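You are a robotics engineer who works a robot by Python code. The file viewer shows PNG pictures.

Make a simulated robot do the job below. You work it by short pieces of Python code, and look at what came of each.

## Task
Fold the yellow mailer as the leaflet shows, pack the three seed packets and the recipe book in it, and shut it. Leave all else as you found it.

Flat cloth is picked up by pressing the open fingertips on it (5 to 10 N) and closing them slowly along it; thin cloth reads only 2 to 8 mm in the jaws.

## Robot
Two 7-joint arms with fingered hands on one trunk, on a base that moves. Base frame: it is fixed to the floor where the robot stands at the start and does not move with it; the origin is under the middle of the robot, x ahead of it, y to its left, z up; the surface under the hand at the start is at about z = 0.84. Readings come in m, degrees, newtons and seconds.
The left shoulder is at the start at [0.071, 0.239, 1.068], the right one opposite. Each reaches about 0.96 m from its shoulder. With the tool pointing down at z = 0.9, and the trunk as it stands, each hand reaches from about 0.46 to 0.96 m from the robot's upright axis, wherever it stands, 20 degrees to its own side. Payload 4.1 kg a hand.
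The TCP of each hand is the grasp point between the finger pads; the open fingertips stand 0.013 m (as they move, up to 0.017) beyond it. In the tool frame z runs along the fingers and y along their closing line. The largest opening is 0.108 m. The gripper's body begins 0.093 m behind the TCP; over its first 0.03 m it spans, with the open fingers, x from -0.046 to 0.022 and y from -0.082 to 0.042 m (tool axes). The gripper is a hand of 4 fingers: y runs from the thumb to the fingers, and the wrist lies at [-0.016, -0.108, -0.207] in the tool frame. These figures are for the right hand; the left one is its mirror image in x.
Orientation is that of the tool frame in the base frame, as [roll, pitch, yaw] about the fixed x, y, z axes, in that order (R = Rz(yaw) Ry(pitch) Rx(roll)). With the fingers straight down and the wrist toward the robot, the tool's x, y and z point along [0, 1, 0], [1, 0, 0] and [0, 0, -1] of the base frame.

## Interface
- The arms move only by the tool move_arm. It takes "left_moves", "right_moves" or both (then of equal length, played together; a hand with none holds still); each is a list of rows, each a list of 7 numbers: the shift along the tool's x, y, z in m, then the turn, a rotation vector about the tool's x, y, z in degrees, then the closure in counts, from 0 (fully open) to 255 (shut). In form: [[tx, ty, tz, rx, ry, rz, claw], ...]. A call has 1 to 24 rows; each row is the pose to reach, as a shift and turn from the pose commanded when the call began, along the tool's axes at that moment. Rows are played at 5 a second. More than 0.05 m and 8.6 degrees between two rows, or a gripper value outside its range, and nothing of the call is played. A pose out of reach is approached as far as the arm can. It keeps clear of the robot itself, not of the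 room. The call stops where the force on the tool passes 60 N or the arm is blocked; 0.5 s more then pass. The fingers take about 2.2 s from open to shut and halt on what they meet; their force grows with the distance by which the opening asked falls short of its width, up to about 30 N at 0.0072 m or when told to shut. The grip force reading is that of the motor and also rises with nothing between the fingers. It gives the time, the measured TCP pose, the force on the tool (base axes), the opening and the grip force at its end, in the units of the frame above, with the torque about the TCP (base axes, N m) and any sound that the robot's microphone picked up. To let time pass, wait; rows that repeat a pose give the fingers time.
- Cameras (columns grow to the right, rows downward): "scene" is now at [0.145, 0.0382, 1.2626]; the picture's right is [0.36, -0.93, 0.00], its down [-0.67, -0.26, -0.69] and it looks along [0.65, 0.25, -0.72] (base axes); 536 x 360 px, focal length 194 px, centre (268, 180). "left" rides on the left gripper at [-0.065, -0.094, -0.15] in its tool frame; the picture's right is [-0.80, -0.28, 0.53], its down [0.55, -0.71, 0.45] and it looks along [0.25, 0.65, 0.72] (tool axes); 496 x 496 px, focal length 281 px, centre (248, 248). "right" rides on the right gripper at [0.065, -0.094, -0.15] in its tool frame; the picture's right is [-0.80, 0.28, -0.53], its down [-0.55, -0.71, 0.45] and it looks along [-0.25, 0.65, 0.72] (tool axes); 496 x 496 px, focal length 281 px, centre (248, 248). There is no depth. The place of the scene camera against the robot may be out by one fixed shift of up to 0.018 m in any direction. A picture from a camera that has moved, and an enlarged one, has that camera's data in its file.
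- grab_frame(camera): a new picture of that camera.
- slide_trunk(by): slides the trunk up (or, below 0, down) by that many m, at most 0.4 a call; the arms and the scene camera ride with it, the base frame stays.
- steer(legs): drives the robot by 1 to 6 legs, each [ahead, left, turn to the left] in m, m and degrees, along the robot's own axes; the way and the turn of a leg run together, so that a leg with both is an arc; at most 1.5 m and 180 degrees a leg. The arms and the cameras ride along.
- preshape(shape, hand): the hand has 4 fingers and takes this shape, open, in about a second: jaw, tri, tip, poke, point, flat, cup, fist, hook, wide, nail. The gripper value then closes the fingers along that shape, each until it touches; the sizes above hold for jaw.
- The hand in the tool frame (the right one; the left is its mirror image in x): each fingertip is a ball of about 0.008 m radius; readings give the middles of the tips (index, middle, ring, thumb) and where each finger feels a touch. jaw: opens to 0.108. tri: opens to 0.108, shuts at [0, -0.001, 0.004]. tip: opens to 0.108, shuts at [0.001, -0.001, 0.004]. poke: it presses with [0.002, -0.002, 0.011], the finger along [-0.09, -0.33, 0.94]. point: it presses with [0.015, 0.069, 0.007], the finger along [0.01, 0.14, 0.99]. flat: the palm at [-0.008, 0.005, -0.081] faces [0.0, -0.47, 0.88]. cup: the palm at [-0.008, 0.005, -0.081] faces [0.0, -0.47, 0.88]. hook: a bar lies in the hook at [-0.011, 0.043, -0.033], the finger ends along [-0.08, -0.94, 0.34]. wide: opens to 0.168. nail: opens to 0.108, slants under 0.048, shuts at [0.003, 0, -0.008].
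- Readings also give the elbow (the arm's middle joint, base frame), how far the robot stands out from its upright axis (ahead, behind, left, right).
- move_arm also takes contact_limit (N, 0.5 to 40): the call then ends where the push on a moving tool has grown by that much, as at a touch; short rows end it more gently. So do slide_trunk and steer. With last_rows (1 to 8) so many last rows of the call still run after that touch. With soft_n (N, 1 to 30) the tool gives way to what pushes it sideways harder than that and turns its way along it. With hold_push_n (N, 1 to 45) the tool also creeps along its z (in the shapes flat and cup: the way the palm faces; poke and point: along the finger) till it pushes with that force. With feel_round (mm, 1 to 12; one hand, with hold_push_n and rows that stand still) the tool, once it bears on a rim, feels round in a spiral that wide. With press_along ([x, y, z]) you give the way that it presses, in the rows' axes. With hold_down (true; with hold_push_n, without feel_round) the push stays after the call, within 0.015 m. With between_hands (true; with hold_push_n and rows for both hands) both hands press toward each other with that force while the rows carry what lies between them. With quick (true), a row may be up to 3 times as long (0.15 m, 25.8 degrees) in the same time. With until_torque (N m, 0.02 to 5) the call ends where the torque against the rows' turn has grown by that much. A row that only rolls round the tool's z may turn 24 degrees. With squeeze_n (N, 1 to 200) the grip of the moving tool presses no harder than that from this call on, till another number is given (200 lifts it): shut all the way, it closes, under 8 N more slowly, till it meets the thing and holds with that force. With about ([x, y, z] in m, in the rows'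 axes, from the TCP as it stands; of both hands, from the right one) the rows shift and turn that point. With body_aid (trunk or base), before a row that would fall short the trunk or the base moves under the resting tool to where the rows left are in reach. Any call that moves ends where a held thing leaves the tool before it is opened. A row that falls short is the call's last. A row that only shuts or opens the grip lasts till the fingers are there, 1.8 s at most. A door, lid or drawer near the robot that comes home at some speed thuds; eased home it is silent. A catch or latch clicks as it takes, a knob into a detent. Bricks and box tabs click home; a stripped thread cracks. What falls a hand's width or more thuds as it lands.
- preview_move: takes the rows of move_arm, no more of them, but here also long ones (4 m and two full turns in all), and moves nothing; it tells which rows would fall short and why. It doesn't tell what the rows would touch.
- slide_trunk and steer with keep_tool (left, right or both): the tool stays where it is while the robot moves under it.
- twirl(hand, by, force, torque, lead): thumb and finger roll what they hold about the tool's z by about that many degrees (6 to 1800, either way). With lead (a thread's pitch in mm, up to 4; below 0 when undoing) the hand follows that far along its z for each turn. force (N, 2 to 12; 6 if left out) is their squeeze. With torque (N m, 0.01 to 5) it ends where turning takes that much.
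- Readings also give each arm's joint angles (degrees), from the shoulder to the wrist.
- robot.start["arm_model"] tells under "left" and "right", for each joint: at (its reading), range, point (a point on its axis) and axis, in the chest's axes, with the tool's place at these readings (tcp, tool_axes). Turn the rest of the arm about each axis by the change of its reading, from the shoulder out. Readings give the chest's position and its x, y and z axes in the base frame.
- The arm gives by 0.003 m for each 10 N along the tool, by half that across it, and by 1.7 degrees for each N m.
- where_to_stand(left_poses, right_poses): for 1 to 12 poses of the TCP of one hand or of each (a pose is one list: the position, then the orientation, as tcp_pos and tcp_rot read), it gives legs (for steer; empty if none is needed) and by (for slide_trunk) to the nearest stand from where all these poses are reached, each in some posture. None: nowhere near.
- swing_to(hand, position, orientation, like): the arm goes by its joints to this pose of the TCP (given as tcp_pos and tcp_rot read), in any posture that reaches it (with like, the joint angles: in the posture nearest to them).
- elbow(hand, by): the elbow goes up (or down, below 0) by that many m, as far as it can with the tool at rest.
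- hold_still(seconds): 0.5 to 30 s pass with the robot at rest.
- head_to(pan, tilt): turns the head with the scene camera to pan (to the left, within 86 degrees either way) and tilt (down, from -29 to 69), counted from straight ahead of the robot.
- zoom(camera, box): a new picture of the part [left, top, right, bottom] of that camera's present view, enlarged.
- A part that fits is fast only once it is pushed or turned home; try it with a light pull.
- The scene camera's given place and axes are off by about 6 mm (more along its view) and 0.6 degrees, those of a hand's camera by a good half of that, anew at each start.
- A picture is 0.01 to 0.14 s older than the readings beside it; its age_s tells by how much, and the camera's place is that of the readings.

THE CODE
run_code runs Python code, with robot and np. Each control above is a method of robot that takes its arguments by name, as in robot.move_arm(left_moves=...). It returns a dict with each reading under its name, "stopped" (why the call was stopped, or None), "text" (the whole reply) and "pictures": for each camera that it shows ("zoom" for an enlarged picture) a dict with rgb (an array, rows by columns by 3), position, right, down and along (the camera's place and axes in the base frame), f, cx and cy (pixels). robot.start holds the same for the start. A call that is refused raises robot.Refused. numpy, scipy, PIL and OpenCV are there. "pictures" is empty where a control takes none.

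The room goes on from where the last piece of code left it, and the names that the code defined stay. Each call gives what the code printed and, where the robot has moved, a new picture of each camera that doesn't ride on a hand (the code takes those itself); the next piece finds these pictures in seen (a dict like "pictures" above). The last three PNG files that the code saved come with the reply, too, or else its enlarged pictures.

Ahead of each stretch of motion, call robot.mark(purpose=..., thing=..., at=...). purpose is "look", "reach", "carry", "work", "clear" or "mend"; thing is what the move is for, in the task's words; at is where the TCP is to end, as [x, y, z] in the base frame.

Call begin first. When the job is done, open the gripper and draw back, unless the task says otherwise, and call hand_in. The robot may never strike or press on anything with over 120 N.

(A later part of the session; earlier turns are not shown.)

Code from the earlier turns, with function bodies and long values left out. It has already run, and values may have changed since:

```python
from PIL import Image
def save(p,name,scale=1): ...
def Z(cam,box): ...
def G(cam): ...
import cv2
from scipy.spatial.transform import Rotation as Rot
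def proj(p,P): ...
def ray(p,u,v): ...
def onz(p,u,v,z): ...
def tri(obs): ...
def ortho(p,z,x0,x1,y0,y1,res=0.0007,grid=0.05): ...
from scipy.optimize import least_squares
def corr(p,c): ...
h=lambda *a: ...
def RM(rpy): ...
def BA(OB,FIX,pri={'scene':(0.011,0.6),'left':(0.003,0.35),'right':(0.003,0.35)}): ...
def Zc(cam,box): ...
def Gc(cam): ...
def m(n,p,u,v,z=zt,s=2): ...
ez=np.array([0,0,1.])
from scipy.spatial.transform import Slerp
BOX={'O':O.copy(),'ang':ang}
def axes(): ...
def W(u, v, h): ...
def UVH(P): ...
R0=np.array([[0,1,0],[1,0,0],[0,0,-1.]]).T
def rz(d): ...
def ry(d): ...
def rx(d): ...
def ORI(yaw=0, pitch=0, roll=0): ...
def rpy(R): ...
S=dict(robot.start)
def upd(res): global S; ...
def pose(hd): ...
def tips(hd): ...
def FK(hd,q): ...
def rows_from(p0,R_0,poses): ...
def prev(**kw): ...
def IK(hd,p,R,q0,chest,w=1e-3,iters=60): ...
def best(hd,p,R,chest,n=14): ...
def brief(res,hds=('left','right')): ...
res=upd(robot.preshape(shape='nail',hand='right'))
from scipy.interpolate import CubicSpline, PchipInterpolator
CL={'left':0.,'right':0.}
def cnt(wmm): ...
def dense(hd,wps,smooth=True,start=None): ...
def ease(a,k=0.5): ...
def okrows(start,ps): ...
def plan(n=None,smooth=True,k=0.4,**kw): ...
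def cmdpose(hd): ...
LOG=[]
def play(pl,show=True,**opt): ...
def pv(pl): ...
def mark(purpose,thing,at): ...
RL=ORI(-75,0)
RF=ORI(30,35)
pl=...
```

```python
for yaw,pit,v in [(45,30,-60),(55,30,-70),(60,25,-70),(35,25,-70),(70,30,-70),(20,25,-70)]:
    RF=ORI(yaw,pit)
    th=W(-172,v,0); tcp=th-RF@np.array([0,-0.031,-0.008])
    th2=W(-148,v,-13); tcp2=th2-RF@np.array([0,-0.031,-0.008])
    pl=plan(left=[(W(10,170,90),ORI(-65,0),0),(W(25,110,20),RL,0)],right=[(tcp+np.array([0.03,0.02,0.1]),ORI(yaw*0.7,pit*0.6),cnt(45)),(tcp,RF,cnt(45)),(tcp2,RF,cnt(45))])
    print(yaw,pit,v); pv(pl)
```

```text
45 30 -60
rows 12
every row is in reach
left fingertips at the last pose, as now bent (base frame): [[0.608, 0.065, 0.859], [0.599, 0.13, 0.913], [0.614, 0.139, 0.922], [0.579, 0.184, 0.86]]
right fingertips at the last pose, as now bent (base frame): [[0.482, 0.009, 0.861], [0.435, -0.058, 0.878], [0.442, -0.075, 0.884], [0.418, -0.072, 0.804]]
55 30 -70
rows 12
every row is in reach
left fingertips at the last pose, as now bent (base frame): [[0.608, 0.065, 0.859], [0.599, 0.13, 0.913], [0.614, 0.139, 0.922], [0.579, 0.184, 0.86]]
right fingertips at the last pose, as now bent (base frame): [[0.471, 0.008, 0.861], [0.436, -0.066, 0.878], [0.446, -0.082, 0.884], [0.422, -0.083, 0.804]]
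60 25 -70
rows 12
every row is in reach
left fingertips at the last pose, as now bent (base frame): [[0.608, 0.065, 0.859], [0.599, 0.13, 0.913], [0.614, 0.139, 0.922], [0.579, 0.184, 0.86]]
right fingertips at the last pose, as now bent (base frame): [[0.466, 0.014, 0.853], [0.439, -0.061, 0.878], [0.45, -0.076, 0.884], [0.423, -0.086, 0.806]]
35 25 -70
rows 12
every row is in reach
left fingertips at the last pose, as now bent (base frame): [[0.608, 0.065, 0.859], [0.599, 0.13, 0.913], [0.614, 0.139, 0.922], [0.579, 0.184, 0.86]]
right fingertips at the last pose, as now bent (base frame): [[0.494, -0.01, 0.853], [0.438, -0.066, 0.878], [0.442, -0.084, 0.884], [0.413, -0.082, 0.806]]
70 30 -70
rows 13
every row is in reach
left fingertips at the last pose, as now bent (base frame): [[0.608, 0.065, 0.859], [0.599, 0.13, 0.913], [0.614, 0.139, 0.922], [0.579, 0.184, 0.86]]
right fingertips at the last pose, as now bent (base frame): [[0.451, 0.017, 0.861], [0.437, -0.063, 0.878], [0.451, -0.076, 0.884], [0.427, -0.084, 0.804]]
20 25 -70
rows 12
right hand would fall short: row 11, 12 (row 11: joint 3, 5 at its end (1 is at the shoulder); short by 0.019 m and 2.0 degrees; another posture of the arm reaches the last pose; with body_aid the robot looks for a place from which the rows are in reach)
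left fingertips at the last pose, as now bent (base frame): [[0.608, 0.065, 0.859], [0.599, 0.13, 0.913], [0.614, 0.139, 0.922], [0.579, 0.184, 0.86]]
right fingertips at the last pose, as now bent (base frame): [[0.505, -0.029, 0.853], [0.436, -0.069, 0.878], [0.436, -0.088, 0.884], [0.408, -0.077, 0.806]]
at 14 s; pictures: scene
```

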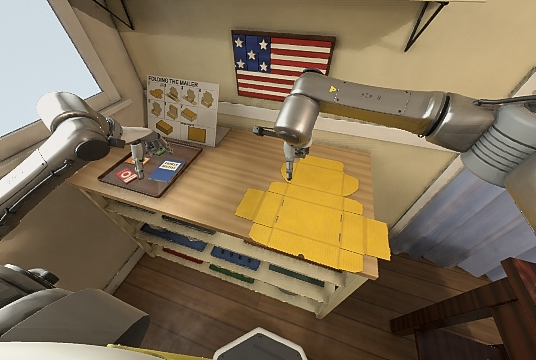

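```python
RF=ORI(40,30)
tcp=W(-175,-72,3)-RF@np.array([0,-0.031,-0.008])
pl=plan(n=14,left=[(W(10,170,90),ORI(-65,0),0),(W(25,110,18),RL,0)],right=[(tcp+np.array([0.02,0.015,0.1]),ORI(30,18),cnt(45)),(tcp,RF,cnt(45))])
mark('reach','yellow mailer: floor and front wall',tcp)
res=play(pl)
print(S['right_fingertips'],S['left_fingertips'])
r1=Gc('right'); l1=Gc('left'); save(r1,'a.png',2); save(l1,'b.png',2); s1=Zc('scene',[230,170,400,290]); save(s1,'c.png',2)
```

```text
t 18.1 stopped: None
left uvh [ 21.4 107.9  19.3] rpy [-179.9, -0.1, 17.2] F [-0.4, -0.9, 0.2] T [0.01, 0.0, 0.0] w 0.1004 g 0.2 q [33, 38, -39, 107, 64, -69, -22]
   tips [[36.0, 48.3, 16.2], [29.4, 114.3, 70.1], [45.1, 123.4, 79.4], [13.1, 168.4, 17.5]]
right uvh [-149.9  -51.9   11.3] rpy [149.6, 0.0, 132.3] F [0.3, -0.8, 0.1] T [-0.02, 0.0, 0.0] w 0.0445 g 0.1 q [4, 42, -39, 127, -164, 33, -160]
   tips [[-133.3, -38.2, 33.2], [-166.0, -79.0, 53.5], [-159.9, -95.9, 58.8], [-171.7, -71.9, 3.7]]
  > left joints allow a turn about the tool's z of: [180.0, -140.0]
  > right joints allow a turn about the tool's z of: [20.0, -100.0]
[[-0.0002, 0.0296, -0.008], [-0.0104, -0.0043, -0.0515], [-0.0273, -0.007, -0.0592], [-0.0013, -0.0294, -0.0084]] [[-0.0012, 0.0614, 0.003], [0.0095, -0.0042, -0.0508], [0.027, -0.009, -0.06], [0.0075, -0.0606, 0.0019]]
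at 20 s; pictures: scene, a.png, b.png, c.png
```

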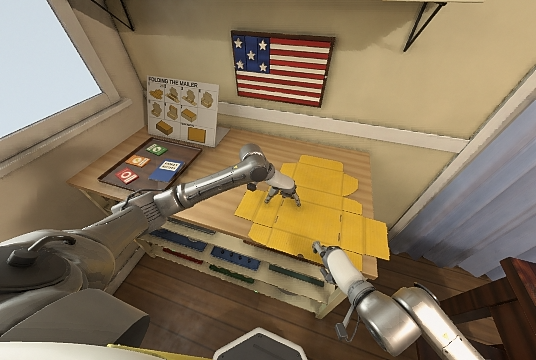

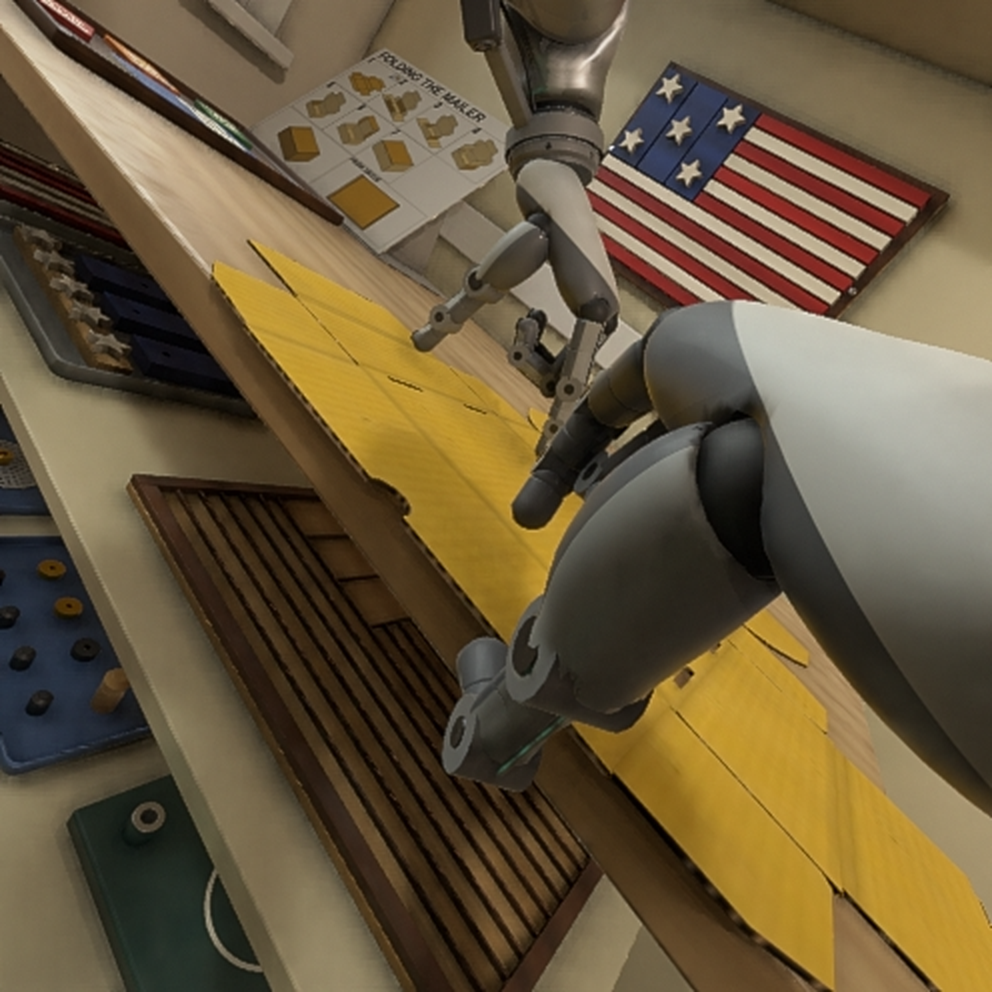

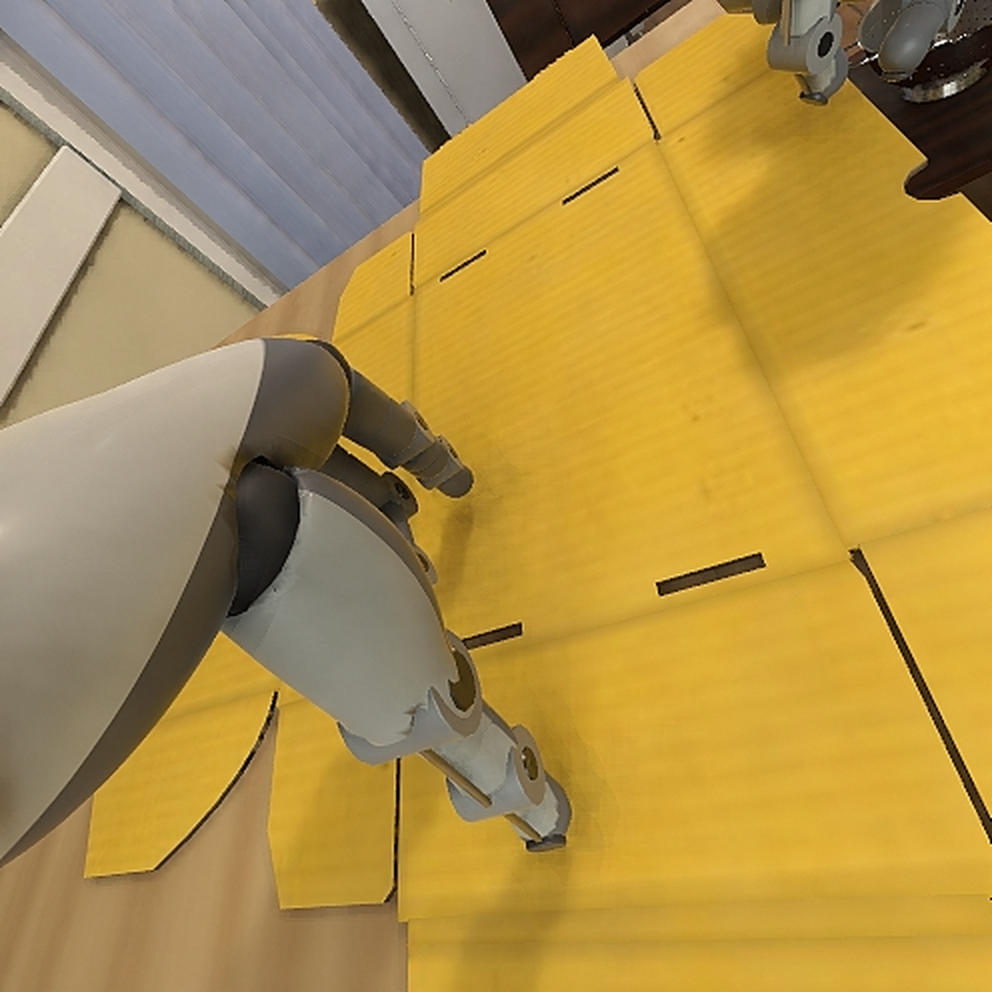

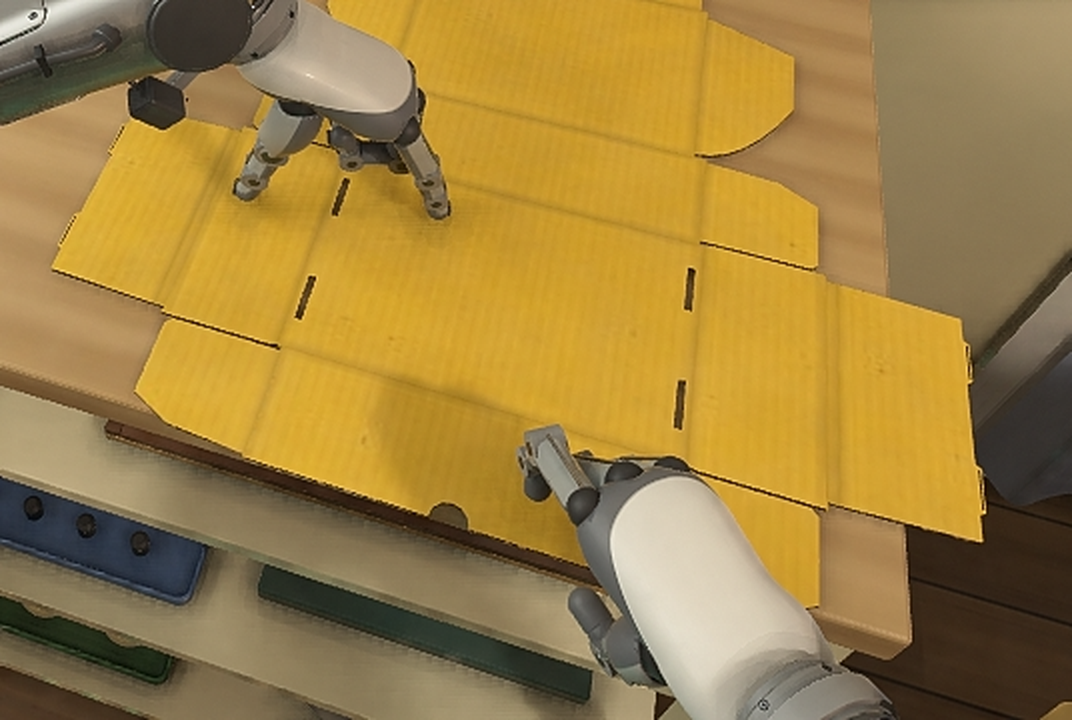

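```python
def hinge(p,axis,deg):
    T=np.eye(4); Rm=Rot.from_rotvec(np.array(axis,float)*np.radians(deg)).as_matrix(); T[:3,:3]=Rm; T[:3,3]=np.array(p)-Rm@np.array(p,float); return T
ANG=dict(F=0,B=0,lid=0,tuck=0,dL=0,dR=0,eFL=0,eFR=0,eBL=0,eBR=0,L=0,R=0,sL=0,sR=0,iL=0,iR=0)
def model(A=None):
    a=dict(ANG); a.update(A or {}); out={}
    def add(n,T,poly):
        P=np.array([[x,y,0,1] for x,y in poly])@T.T; out[n]=P[:,:3]
    I=np.eye(4)
    add('base',I,[(-78,-118),(78,-118),(78,118),(-78,118)])
    TF=hinge((-78,0,0),(0,1,0),a['F']); add('F',TF,[(-78,-116.5),(-150,-116.5),(-150,-10),(-139,0),(-150,10),(-150,116.5),(-78,116.5)])
    TB=hinge((78,0,0),(0,-1,0),a['B']); add('B',TB,[(78,-117),(151,-117),(151,117),(78,117)])
    TL=TB@hinge((152,0,0),(0,-1,0),a['lid']); add('lid',TL,[(152,-109),(304.5,-109),(304.5,109),(152,109)])
    TT=TL@hinge((305,0,0),(0,-1,0),a['tuck']); add('tuck',TT,[(305,-103.5),(356,-103.5),(368,-98),(372,-87),(372,87),(368,98),(356,103.5),(305,103.5)])
    for s,k in ((1,'L'),(-1,'R')):
        ax=(s,0,0)
        add('d'+k,TL@hinge((0,s*109,0),ax,a['d'+k]),[(156,s*109),(160,s*125),(172,s*142),(193,s*159),(219.5,s*173),(275,s*173),(300,s*109)])
        add('eF'+k,TF@hinge((0,s*116.5,0),ax,a['eF'+k]),[(-80,s*116.5),(-80,s*185),(-84,s*189),(-132,s*189),(-145.5,s*163.5),(-148,s*116.5)])
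        add('eB'+k,TB@hinge((0,s*117,0),ax,a['eB'+k]),[(80,s*117),(80,s*185),(84,s*189),(133,s*189),(146,s*163.5),(149,s*117)])
        T1=hinge((0,s*118,0),ax,a[k]); add(k,T1,[(-78.5,s*118),(-78.5,s*194),(79,s*194),(79,s*118)])
        T2=T1@hinge((0,s*194,0),ax,a['s'+k]); add('s'+k,T2,[(-74.5,s*194),(-74.5,s*201),(74.5,s*201),(74.5,s*194)])
        T3=T2@hinge((0,s*201,0),ax,a['i'+k]); add('i'+k,T3,[(-74.5,s*201),(-71.5,s*271.5),(-55,s*271.5),(-53,s*275.5),(-27,s*275.5),(-25,s*271.5),(26,s*271.5),(28,s*275.5),(54,s*275.5),(56,s*271.5),(71.8,s*271.5),(74.5,s*201)])
        for j,(u0,u1) in enumerate(((-56.2,-24.3),(25.6,57.8))): add('slot%s%d'%(k,j),I,[(u0,s*110.7),(u1,s*110.7),(u1,s*115.4),(u0,s*115.4)])
    return out
def Wn(P):
    e1,e2=axes(); return BOX['O']+np.asarray(P)@np.stack([e1,e2,ez])/1000
def over(p,name,A=None,scale=2,only=None,pts=None):
    im=cv2.resize(np.ascontiguousarray(p['rgb']).astype(np.uint8),None,fx=scale,fy=scale,interpolation=cv2.INTER_CUBIC)
    for n,P in model(A).items():
        if only and n not in only: continue
        Q=Wn(P)
        for i in range(len(Q)):
            a,b=Q[i],Q[(i+1)%len(Q)]
            if min((a-p['position'])@p['along'],(b-p['position'])@p['along'])<0.02: continue
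            ua,ub=proj(p,a)*scale,proj(p,b)*scale
            cv2.line(im,tuple(int(x) for x in (ua-0.5)*16),tuple(int(x) for x in (ub-0.5)*16),(0,60,255),1,cv2.LINE_AA,4)
    for X in (pts if pts is not None else []):
        d=(X-p['position'])@p['along']
        if d>0.02: cv2.circle(im,tuple(int(x) for x in proj(p,X)*scale),int(p['f']*scale*0.008/d),(255,0,0),1,cv2.LINE_AA)
    Image.fromarray(im).save(name)
def alltips(): return np.vstack([tips('left')[[0,3]],tips('right')[[0,3]]])
over(r1,'a.png',pts=alltips()); over(l1,'b.png',pts=alltips()); over(s1,'c.png',pts=alltips())
```

```text
at 20 s; pictures: a.png, b.png, c.png
```

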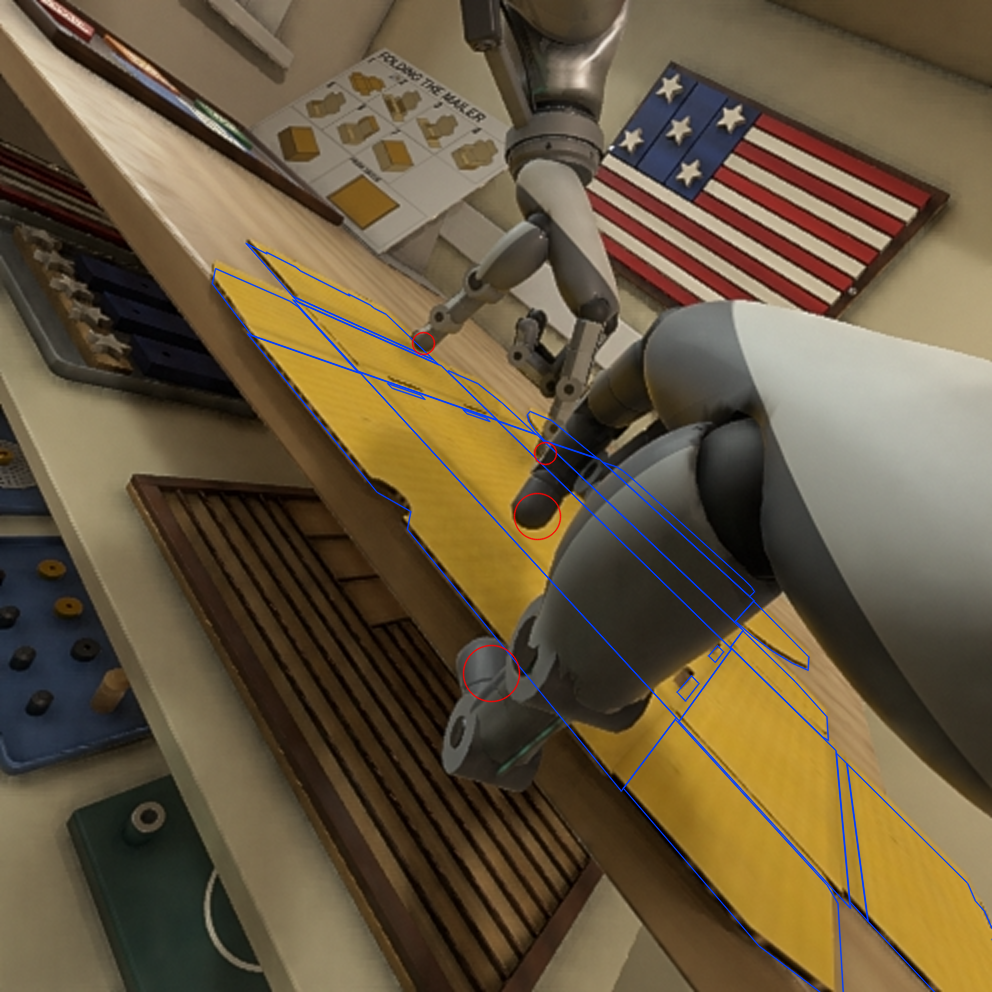

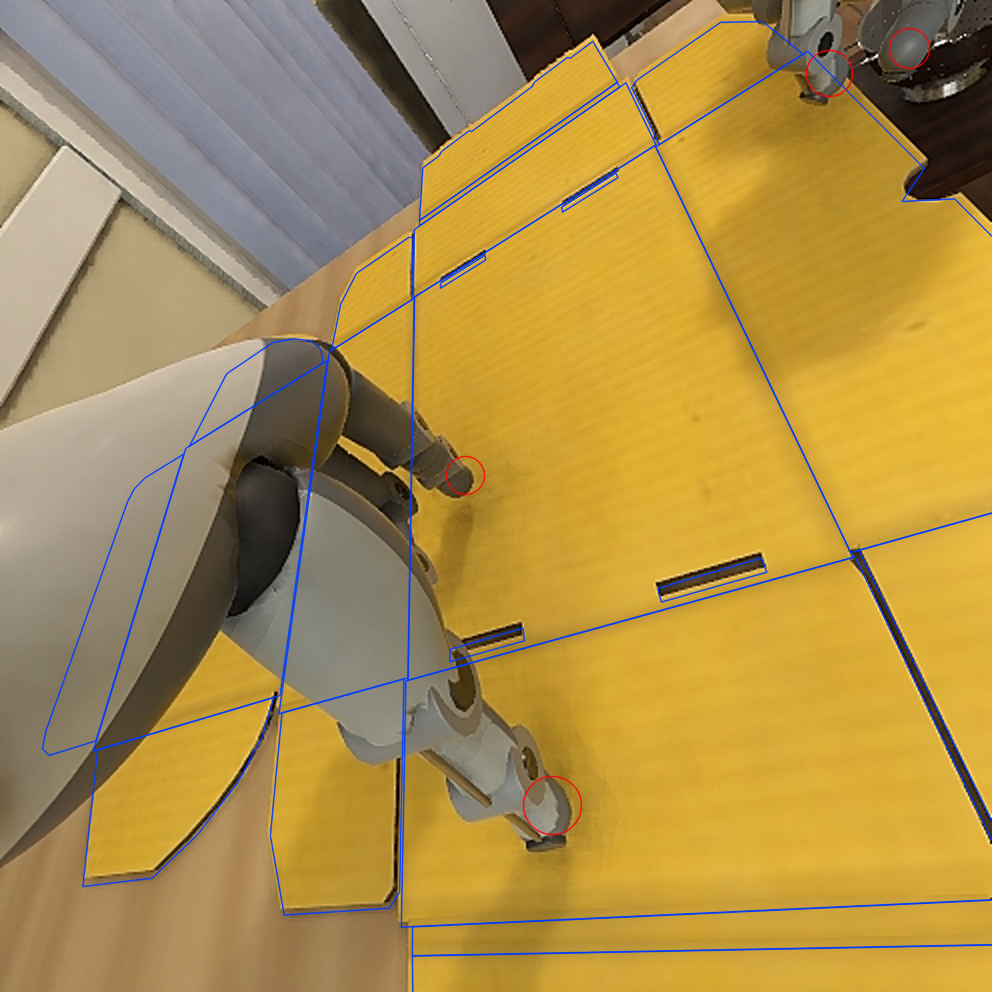

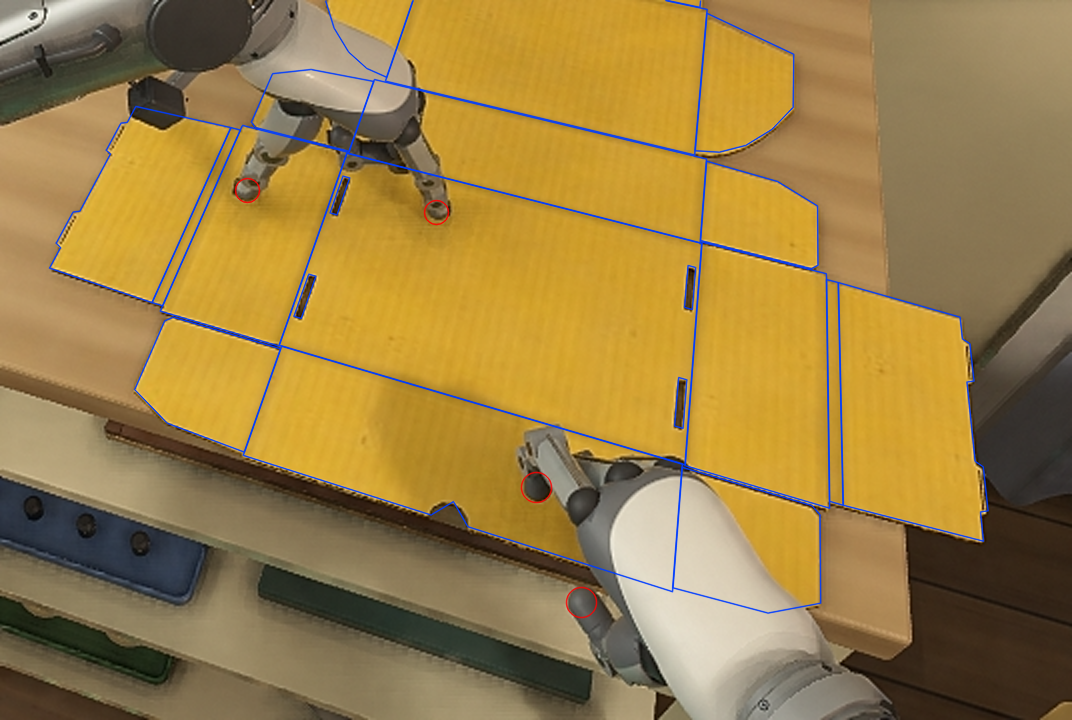

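```python
mark('work','yellow mailer: hold the floor down',W(21,108,11))
res=upd(robot.move_arm(left_moves=[[0,0,0.003,0,0,0,0],[0,0,0.005,0,0,0,0]]+[[0,0,0.005,0,0,0,0]]*4,hold_push_n=8,hold_down=True)); brief(res,('left',)); print(S['left_fingertips'])
l2=Zc('left',[150,180,330,450]); save(l2,'a.png',2)
r2=Zc('right',[190,130,310,250]); save(r2,'b.png',2)
l3=Zc('left',[376,0,496,100]); save(l3,'c.png',2)
```

```text
t 21.6 stopped: None
left uvh [ 22.8 107.   10.1] rpy [179.9, -0.1, 17.0] F [-1.5, 0.8, 9.2] T [0.0, -0.03, -0.08] w 0.1033 g 0.1 q [32, 38, -39, 106, 64, -68, -22]
   tips [[37.5, 48.0, 7.9], [30.8, 113.6, 60.9], [46.5, 122.7, 70.1], [14.2, 169.1, 8.2]]
  > left_mean force: [-1.53, 0.63, 8.53]
  > left_still pressing with: 8
  > left_touch: [[0.0002, 0.0624, 0.009], -, -, [0.0082, -0.0607, 0.0092]]
  > right_mean force: [-0.17, -0.37, -0.17]
  > left joints allow a turn about the tool's z of: [180.0, -140.0]
[[-0.0007, 0.0609, 0.0023], [0.0095, -0.0042, -0.0508], [0.027, -0.009, -0.06], [0.0075, -0.0622, 0.0018]]
at 22 s; pictures: scene, a.png, b.png, c.png
```

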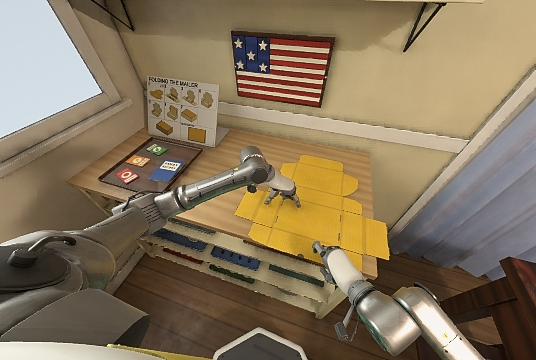

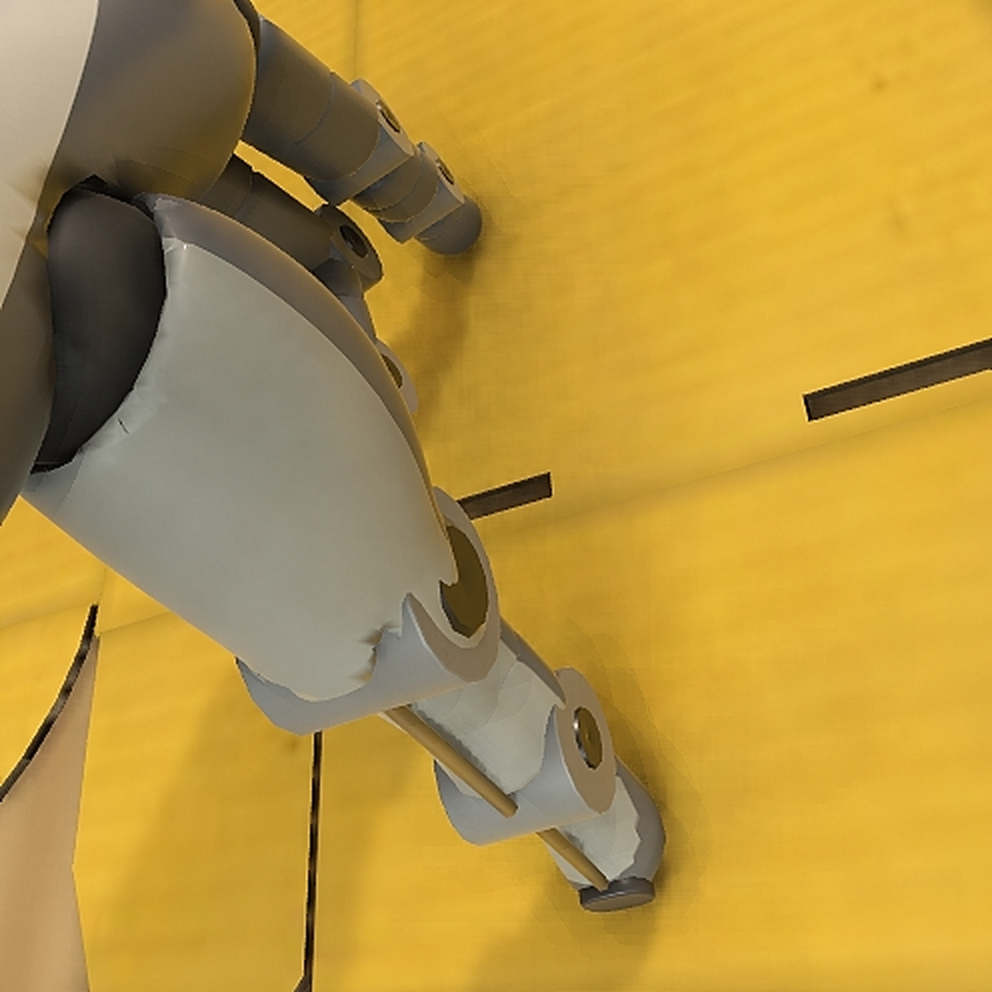

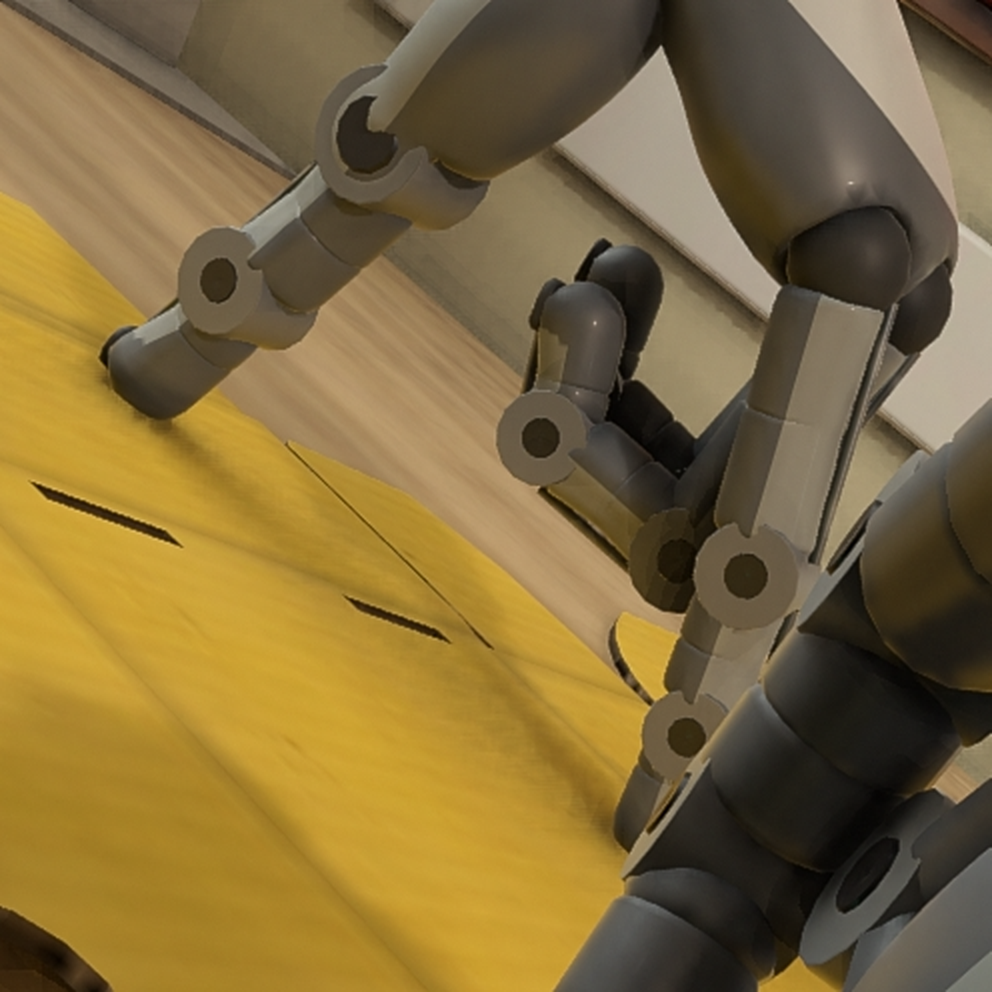

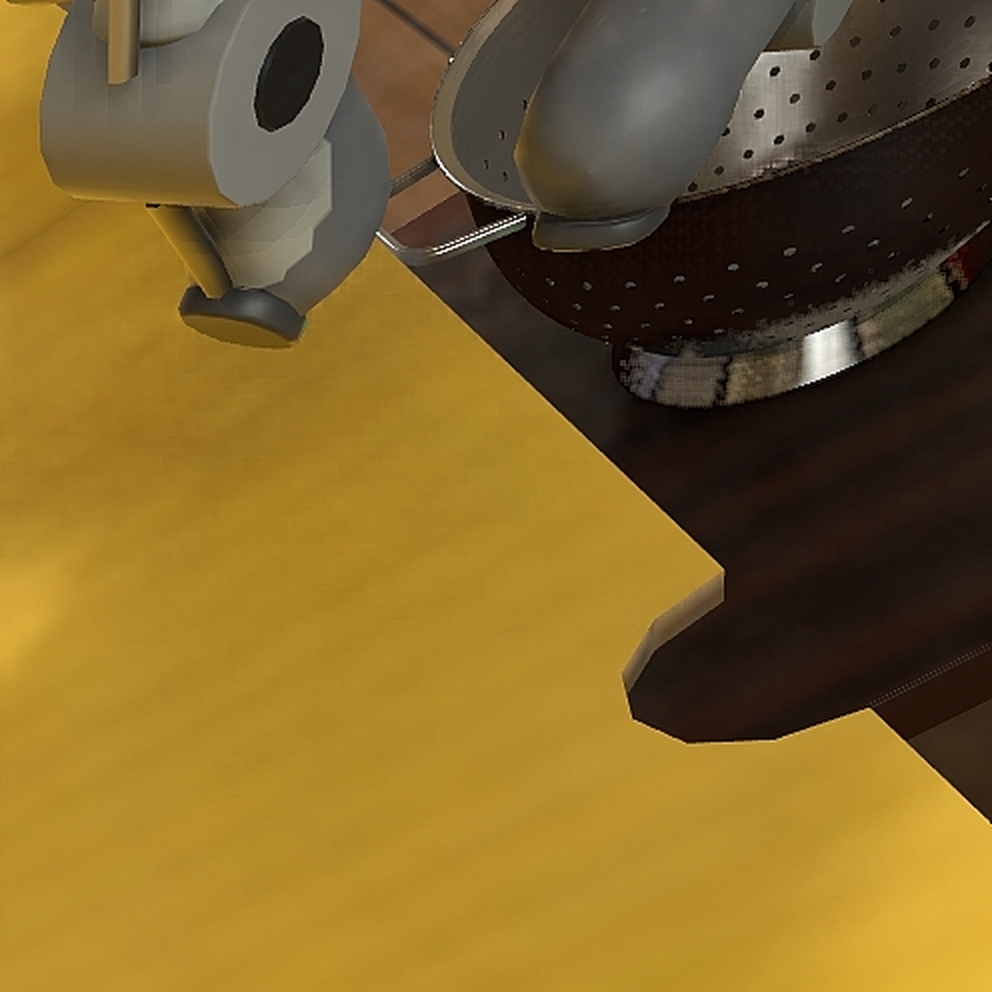

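```python
BOX['O'][2]=0.8415
TH=np.array(S['right_fingertips'][3]); 
def fw(th,r,d=8.5,v=-70):
    t=np.radians(th); return W(-78-r*np.cos(t)-d*np.sin(t),v,-1+r*np.sin(t)-d*np.cos(t))
def at(P,R,off,c): return (P-R@off,R,c)
c45=cnt(45)
wps=[at(W(-166,-71,-9),RF,TH,c45),at(W(-157,-70,-13),RF,TH,c45),at(W(-149.5,-70,-12.5),RF,TH,c45),at(fw(3,71),RF,TH,c45),at(fw(10,68.5),RF,TH,c45)]
for th in range(20,113,10):
    th=112 if th==110 else th
    a=(th-10)/102
    wps.append(at(fw(th,max(63,68.5-(th-10)*0.25)),ORI(40-18*a,30-22*a),TH,c45))
pl={'right':wps}
print(okrows(pose('right'),wps)); pv(pl)
```

```text
True
rows 15
every row is in reach
right fingertips at the last pose, as now bent (base frame): [[0.564, -0.033, 0.91], [0.532, -0.059, 0.948], [0.536, -0.076, 0.955], [0.511, -0.059, 0.903]]
at 22 s; pictures: scene
```

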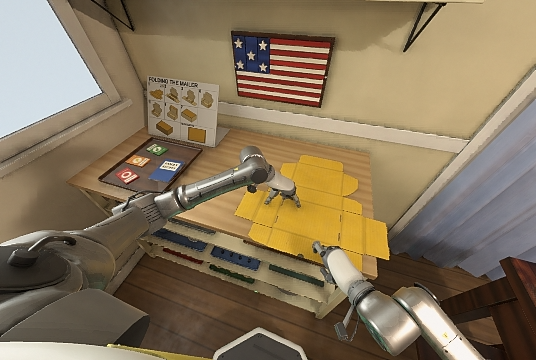

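```python
mark('work','yellow mailer: fold the front wall up',wps[-1][0])
res=play(pl); brief(res,('left',))
def views(A=None,box=[230,150,400,280],cams=('scene','left','right'),ov=True):
    out={}
    for c,n in zip(cams,'abc'):
        p=Zc('scene',box) if c=='scene' else Gc(c); out[c]=p
        if ov: over(p,n+'.png',A,pts=alltips())
        else: save(p,n+'.png',2)
    return out
V=views({'F':112})
```

```text
t 25.0 stopped: None
right uvh [-36.4 -58.6  54.9] rpy [172.1, 0.3, 114.3] F [-4.5, -4.6, -2.7] T [0.06, -0.09, 0.03] w 0.0451 g 0.1 q [30, 33, -37, 119, -156, 77, -147]
   tips [[-10.2, -48.2, 66.9], [-43.1, -72.3, 105.4], [-40.3, -89.3, 112.7], [-64.0, -71.1, 59.2]]
  > left_still pressing with: 8
  > left_touch: [[-0.004, 0.0584, 0.0115], -, -, [0.006, -0.0601, 0.0097]]
  > right_touch: [-, -, -, [-0.0022, -0.0251, -0.0107]]
  > right joints allow a turn about the tool's z of: [10.0, -30.0]
t 25.0 stopped: None
left uvh [ 25.7 107.6  22.5] rpy [179.3, -0.3, 17.8] F [4.8, -0.4, 9.2] T [-0.41, -0.17, 0.32] w 0.1001 g 0.0 q [32, 38, -38, 107, 64, -68, -21]
   tips [[39.3, 56.2, 18.5], [33.3, 114.7, 73.3], [48.8, 124.1, 82.5], [17.5, 165.9, 20.2]]
  > left_still pressing with: 8
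  > left_touch: [[-0.004, 0.0584, 0.0115], -, -, [0.006, -0.0601, 0.0097]]
  > right_touch: [-, -, -, [-0.0022, -0.0251, -0.0107]]
  > right joints allow a turn about the tool's z of: [10.0, -30.0]
at 26 s; pictures: scene, a.png, b.png, c.png
```

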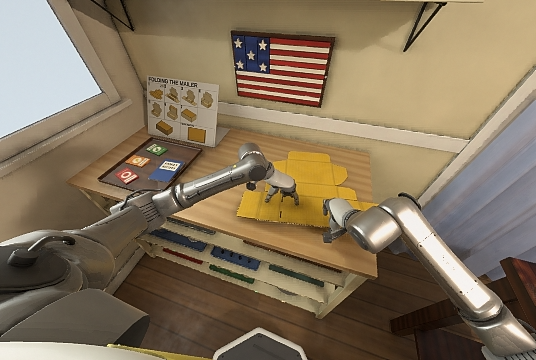

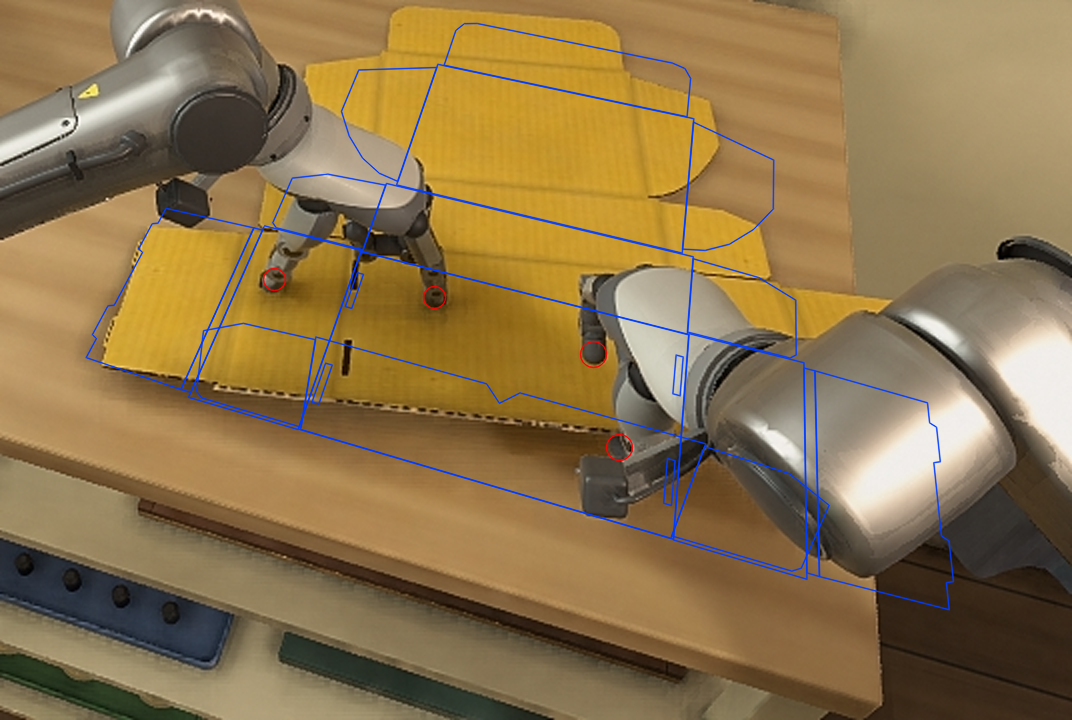

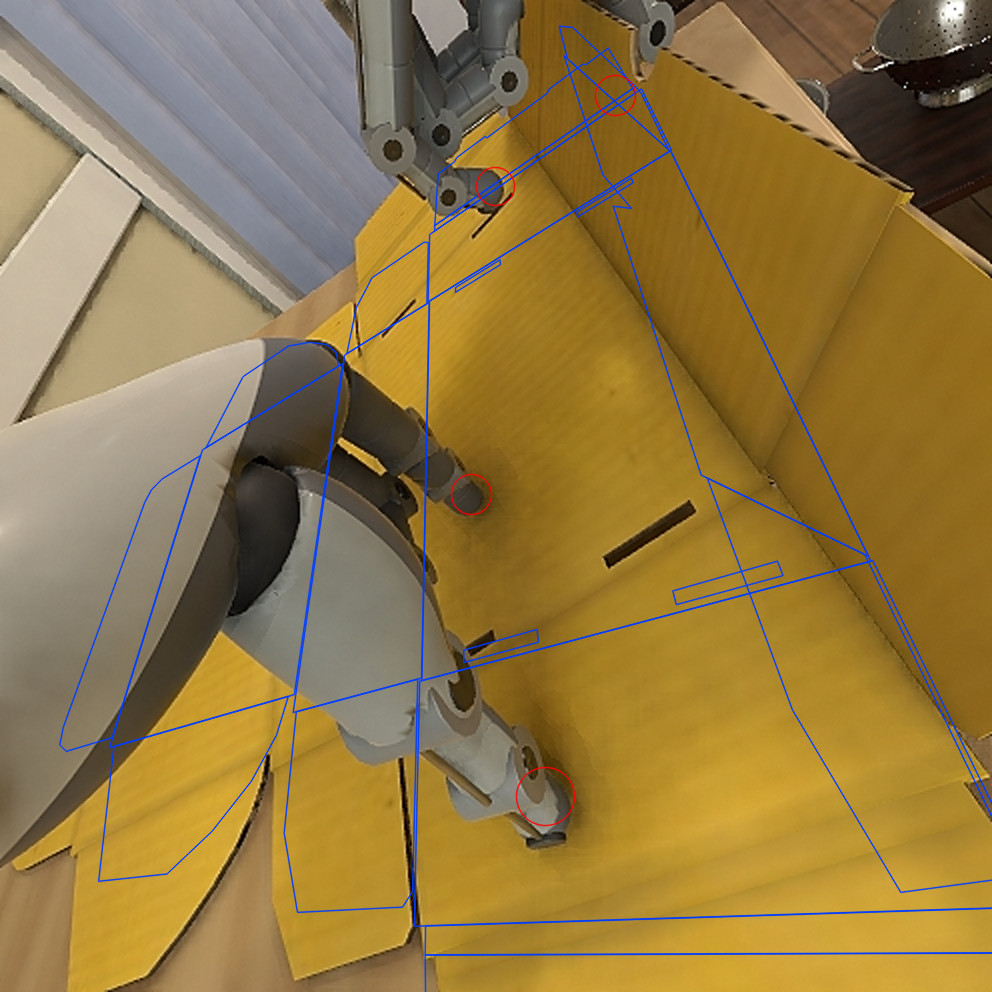

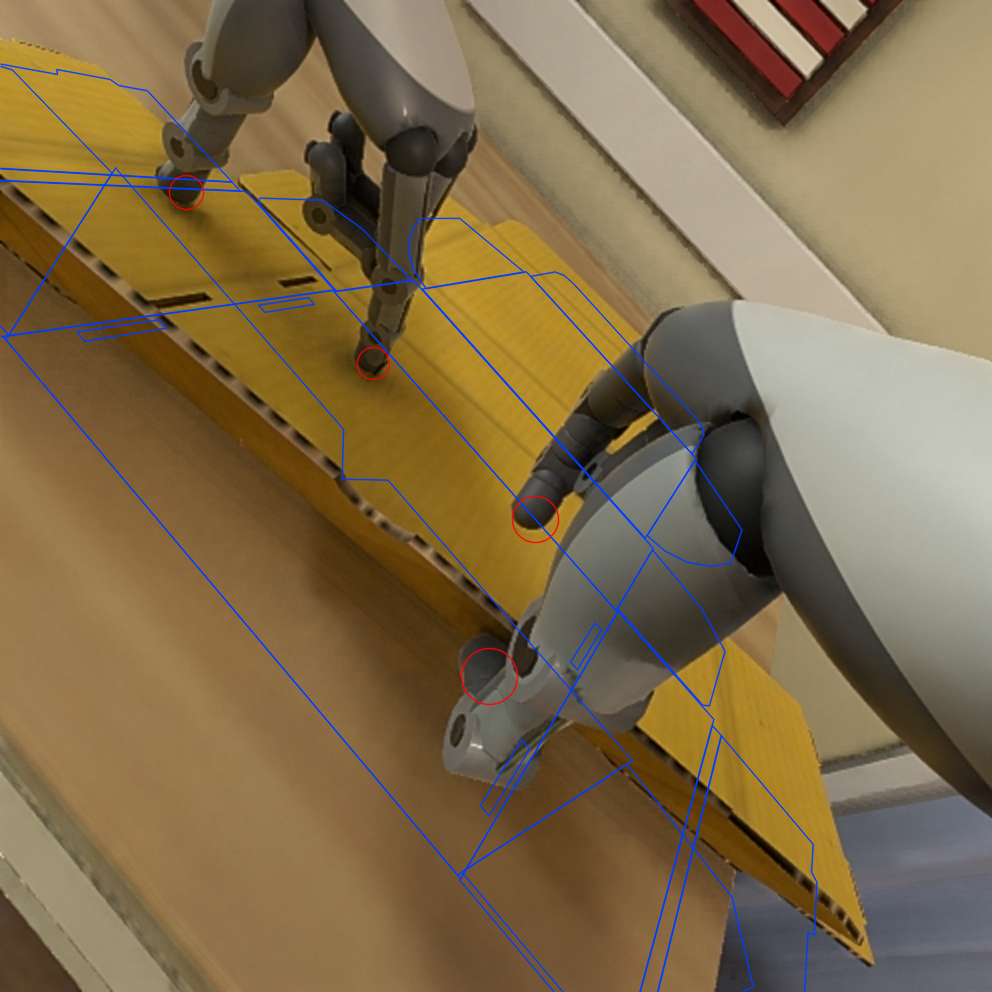

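```python
BOX['R']=rz(np.degrees(BOX['ang']))
def Wn(P,B=None):
    B=B or BOX; return B['O']+np.asarray(P,float)@B['R'].T/1000
def W(u,v,h): return Wn([u,v,h])
def UVH(P): return 1000*(np.asarray(P)-BOX['O'])@BOX['R']
def ORI(yaw=0,pitch=0,roll=0): return BOX['R']@rz(yaw)@ry(-pitch)@rx(roll)@R0
def fit(obs,free=(),dof='xyw',setit=True,verbose=True):
    # obs: (pic,u,v,panel,vertex index) with u,v in the 2x picture
    def unpack(x):
        d=dict(zip(dof,x[:len(dof)])); A=dict(zip(free,x[len(dof):]))
        B={'O':BOX['O']+np.array([d.get('x',0),d.get('y',0),d.get('z',0)])/1000,'R':rz(d.get('w',0))@BOX['R']@ry(d.get('p',0))@rx(d.get('r',0))}
        return B,A
    def res(x):
        B,A=unpack(x); M=model(A); o=[]
        for p,u,v,n,i in obs: o+=list(proj(p,Wn(M[n][i],B))*2-(u,v))
        return np.array(o+[0.002*(A[k]-ANG[k]) for k in free])
    s=least_squares(res,[0.]*len(dof)+[float(ANG[k]) for k in free],loss='soft_l1',f_scale=4)
    B,A=unpack(s.x)
    if verbose: print('O',B['O'],'rpy',rpy(B['R']),{k:round(v,1) for k,v in A.items()},'res',np.round(np.hypot(*s.fun[:2*len(obs)].reshape(-1,2).T),0))
    if setit: BOX.update(B); BOX['ang']=np.radians(rpy(B['R'])[2]); ANG.update(A)
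    return B,A
sc,lc,rc=V['scene'],V['left'],V['right']
ANG['F']=80
obs=[(sc,380,52,'lid',2),(sc,627,70,'lid',1),(sc,710,101,'dR',5),(sc,718,140,'dR',4),(sc,306,65,'dL',5),(sc,147,227,'iL',10),(sc,104,366,'iL',1),(sc,758,226,'eBR',3),(sc,771,272,'eBR',2),
(lc,604,556,'slotL0',1),(lc,690,500,'slotL0',0),(lc,696,513,'slotL0',3),(lc,609,569,'slotL0',2),(lc,772,482,'base',3),(lc,912,195,'F',5),(lc,512,193,'slotR0',0),(lc,473,238,'slotR0',1),(lc,414,299,'slotR1',0),(lc,383,336,'slotR1',1),(lc,150,975,'dL',4),(lc,297,980,'eBL',3),(lc,409,945,'eBL',2)]
fit(obs,free=('F','B','lid','L'),dof='xyzwpr')
print(UVH(alltips()))
for c,n in zip(V,'abc'): over(V[c],n+'.png',pts=alltips())
```

```text
O [0.6065 0.0119 0.8563] rpy [-0.4157  9.199  13.0755] {'F': np.float64(48.9), 'B': np.float64(8.6), 'lid': np.float64(-1.4), 'L': np.float64(-1.3)} res [2. 3. 2. 4. 2. 3. 2. 5. 3. 2. 2. 2. 1. 5. 2. 2. 1. 2. 3. 4. 1. 1.]
[[  14.9899   57.0465    6.6574]
 [  13.8101  168.8649    8.9805]
 [ -60.0629  -36.5357   42.802 ]
 [-115.2498  -48.9188   25.9668]]
at 26 s; pictures: a.png, b.png, c.png
```

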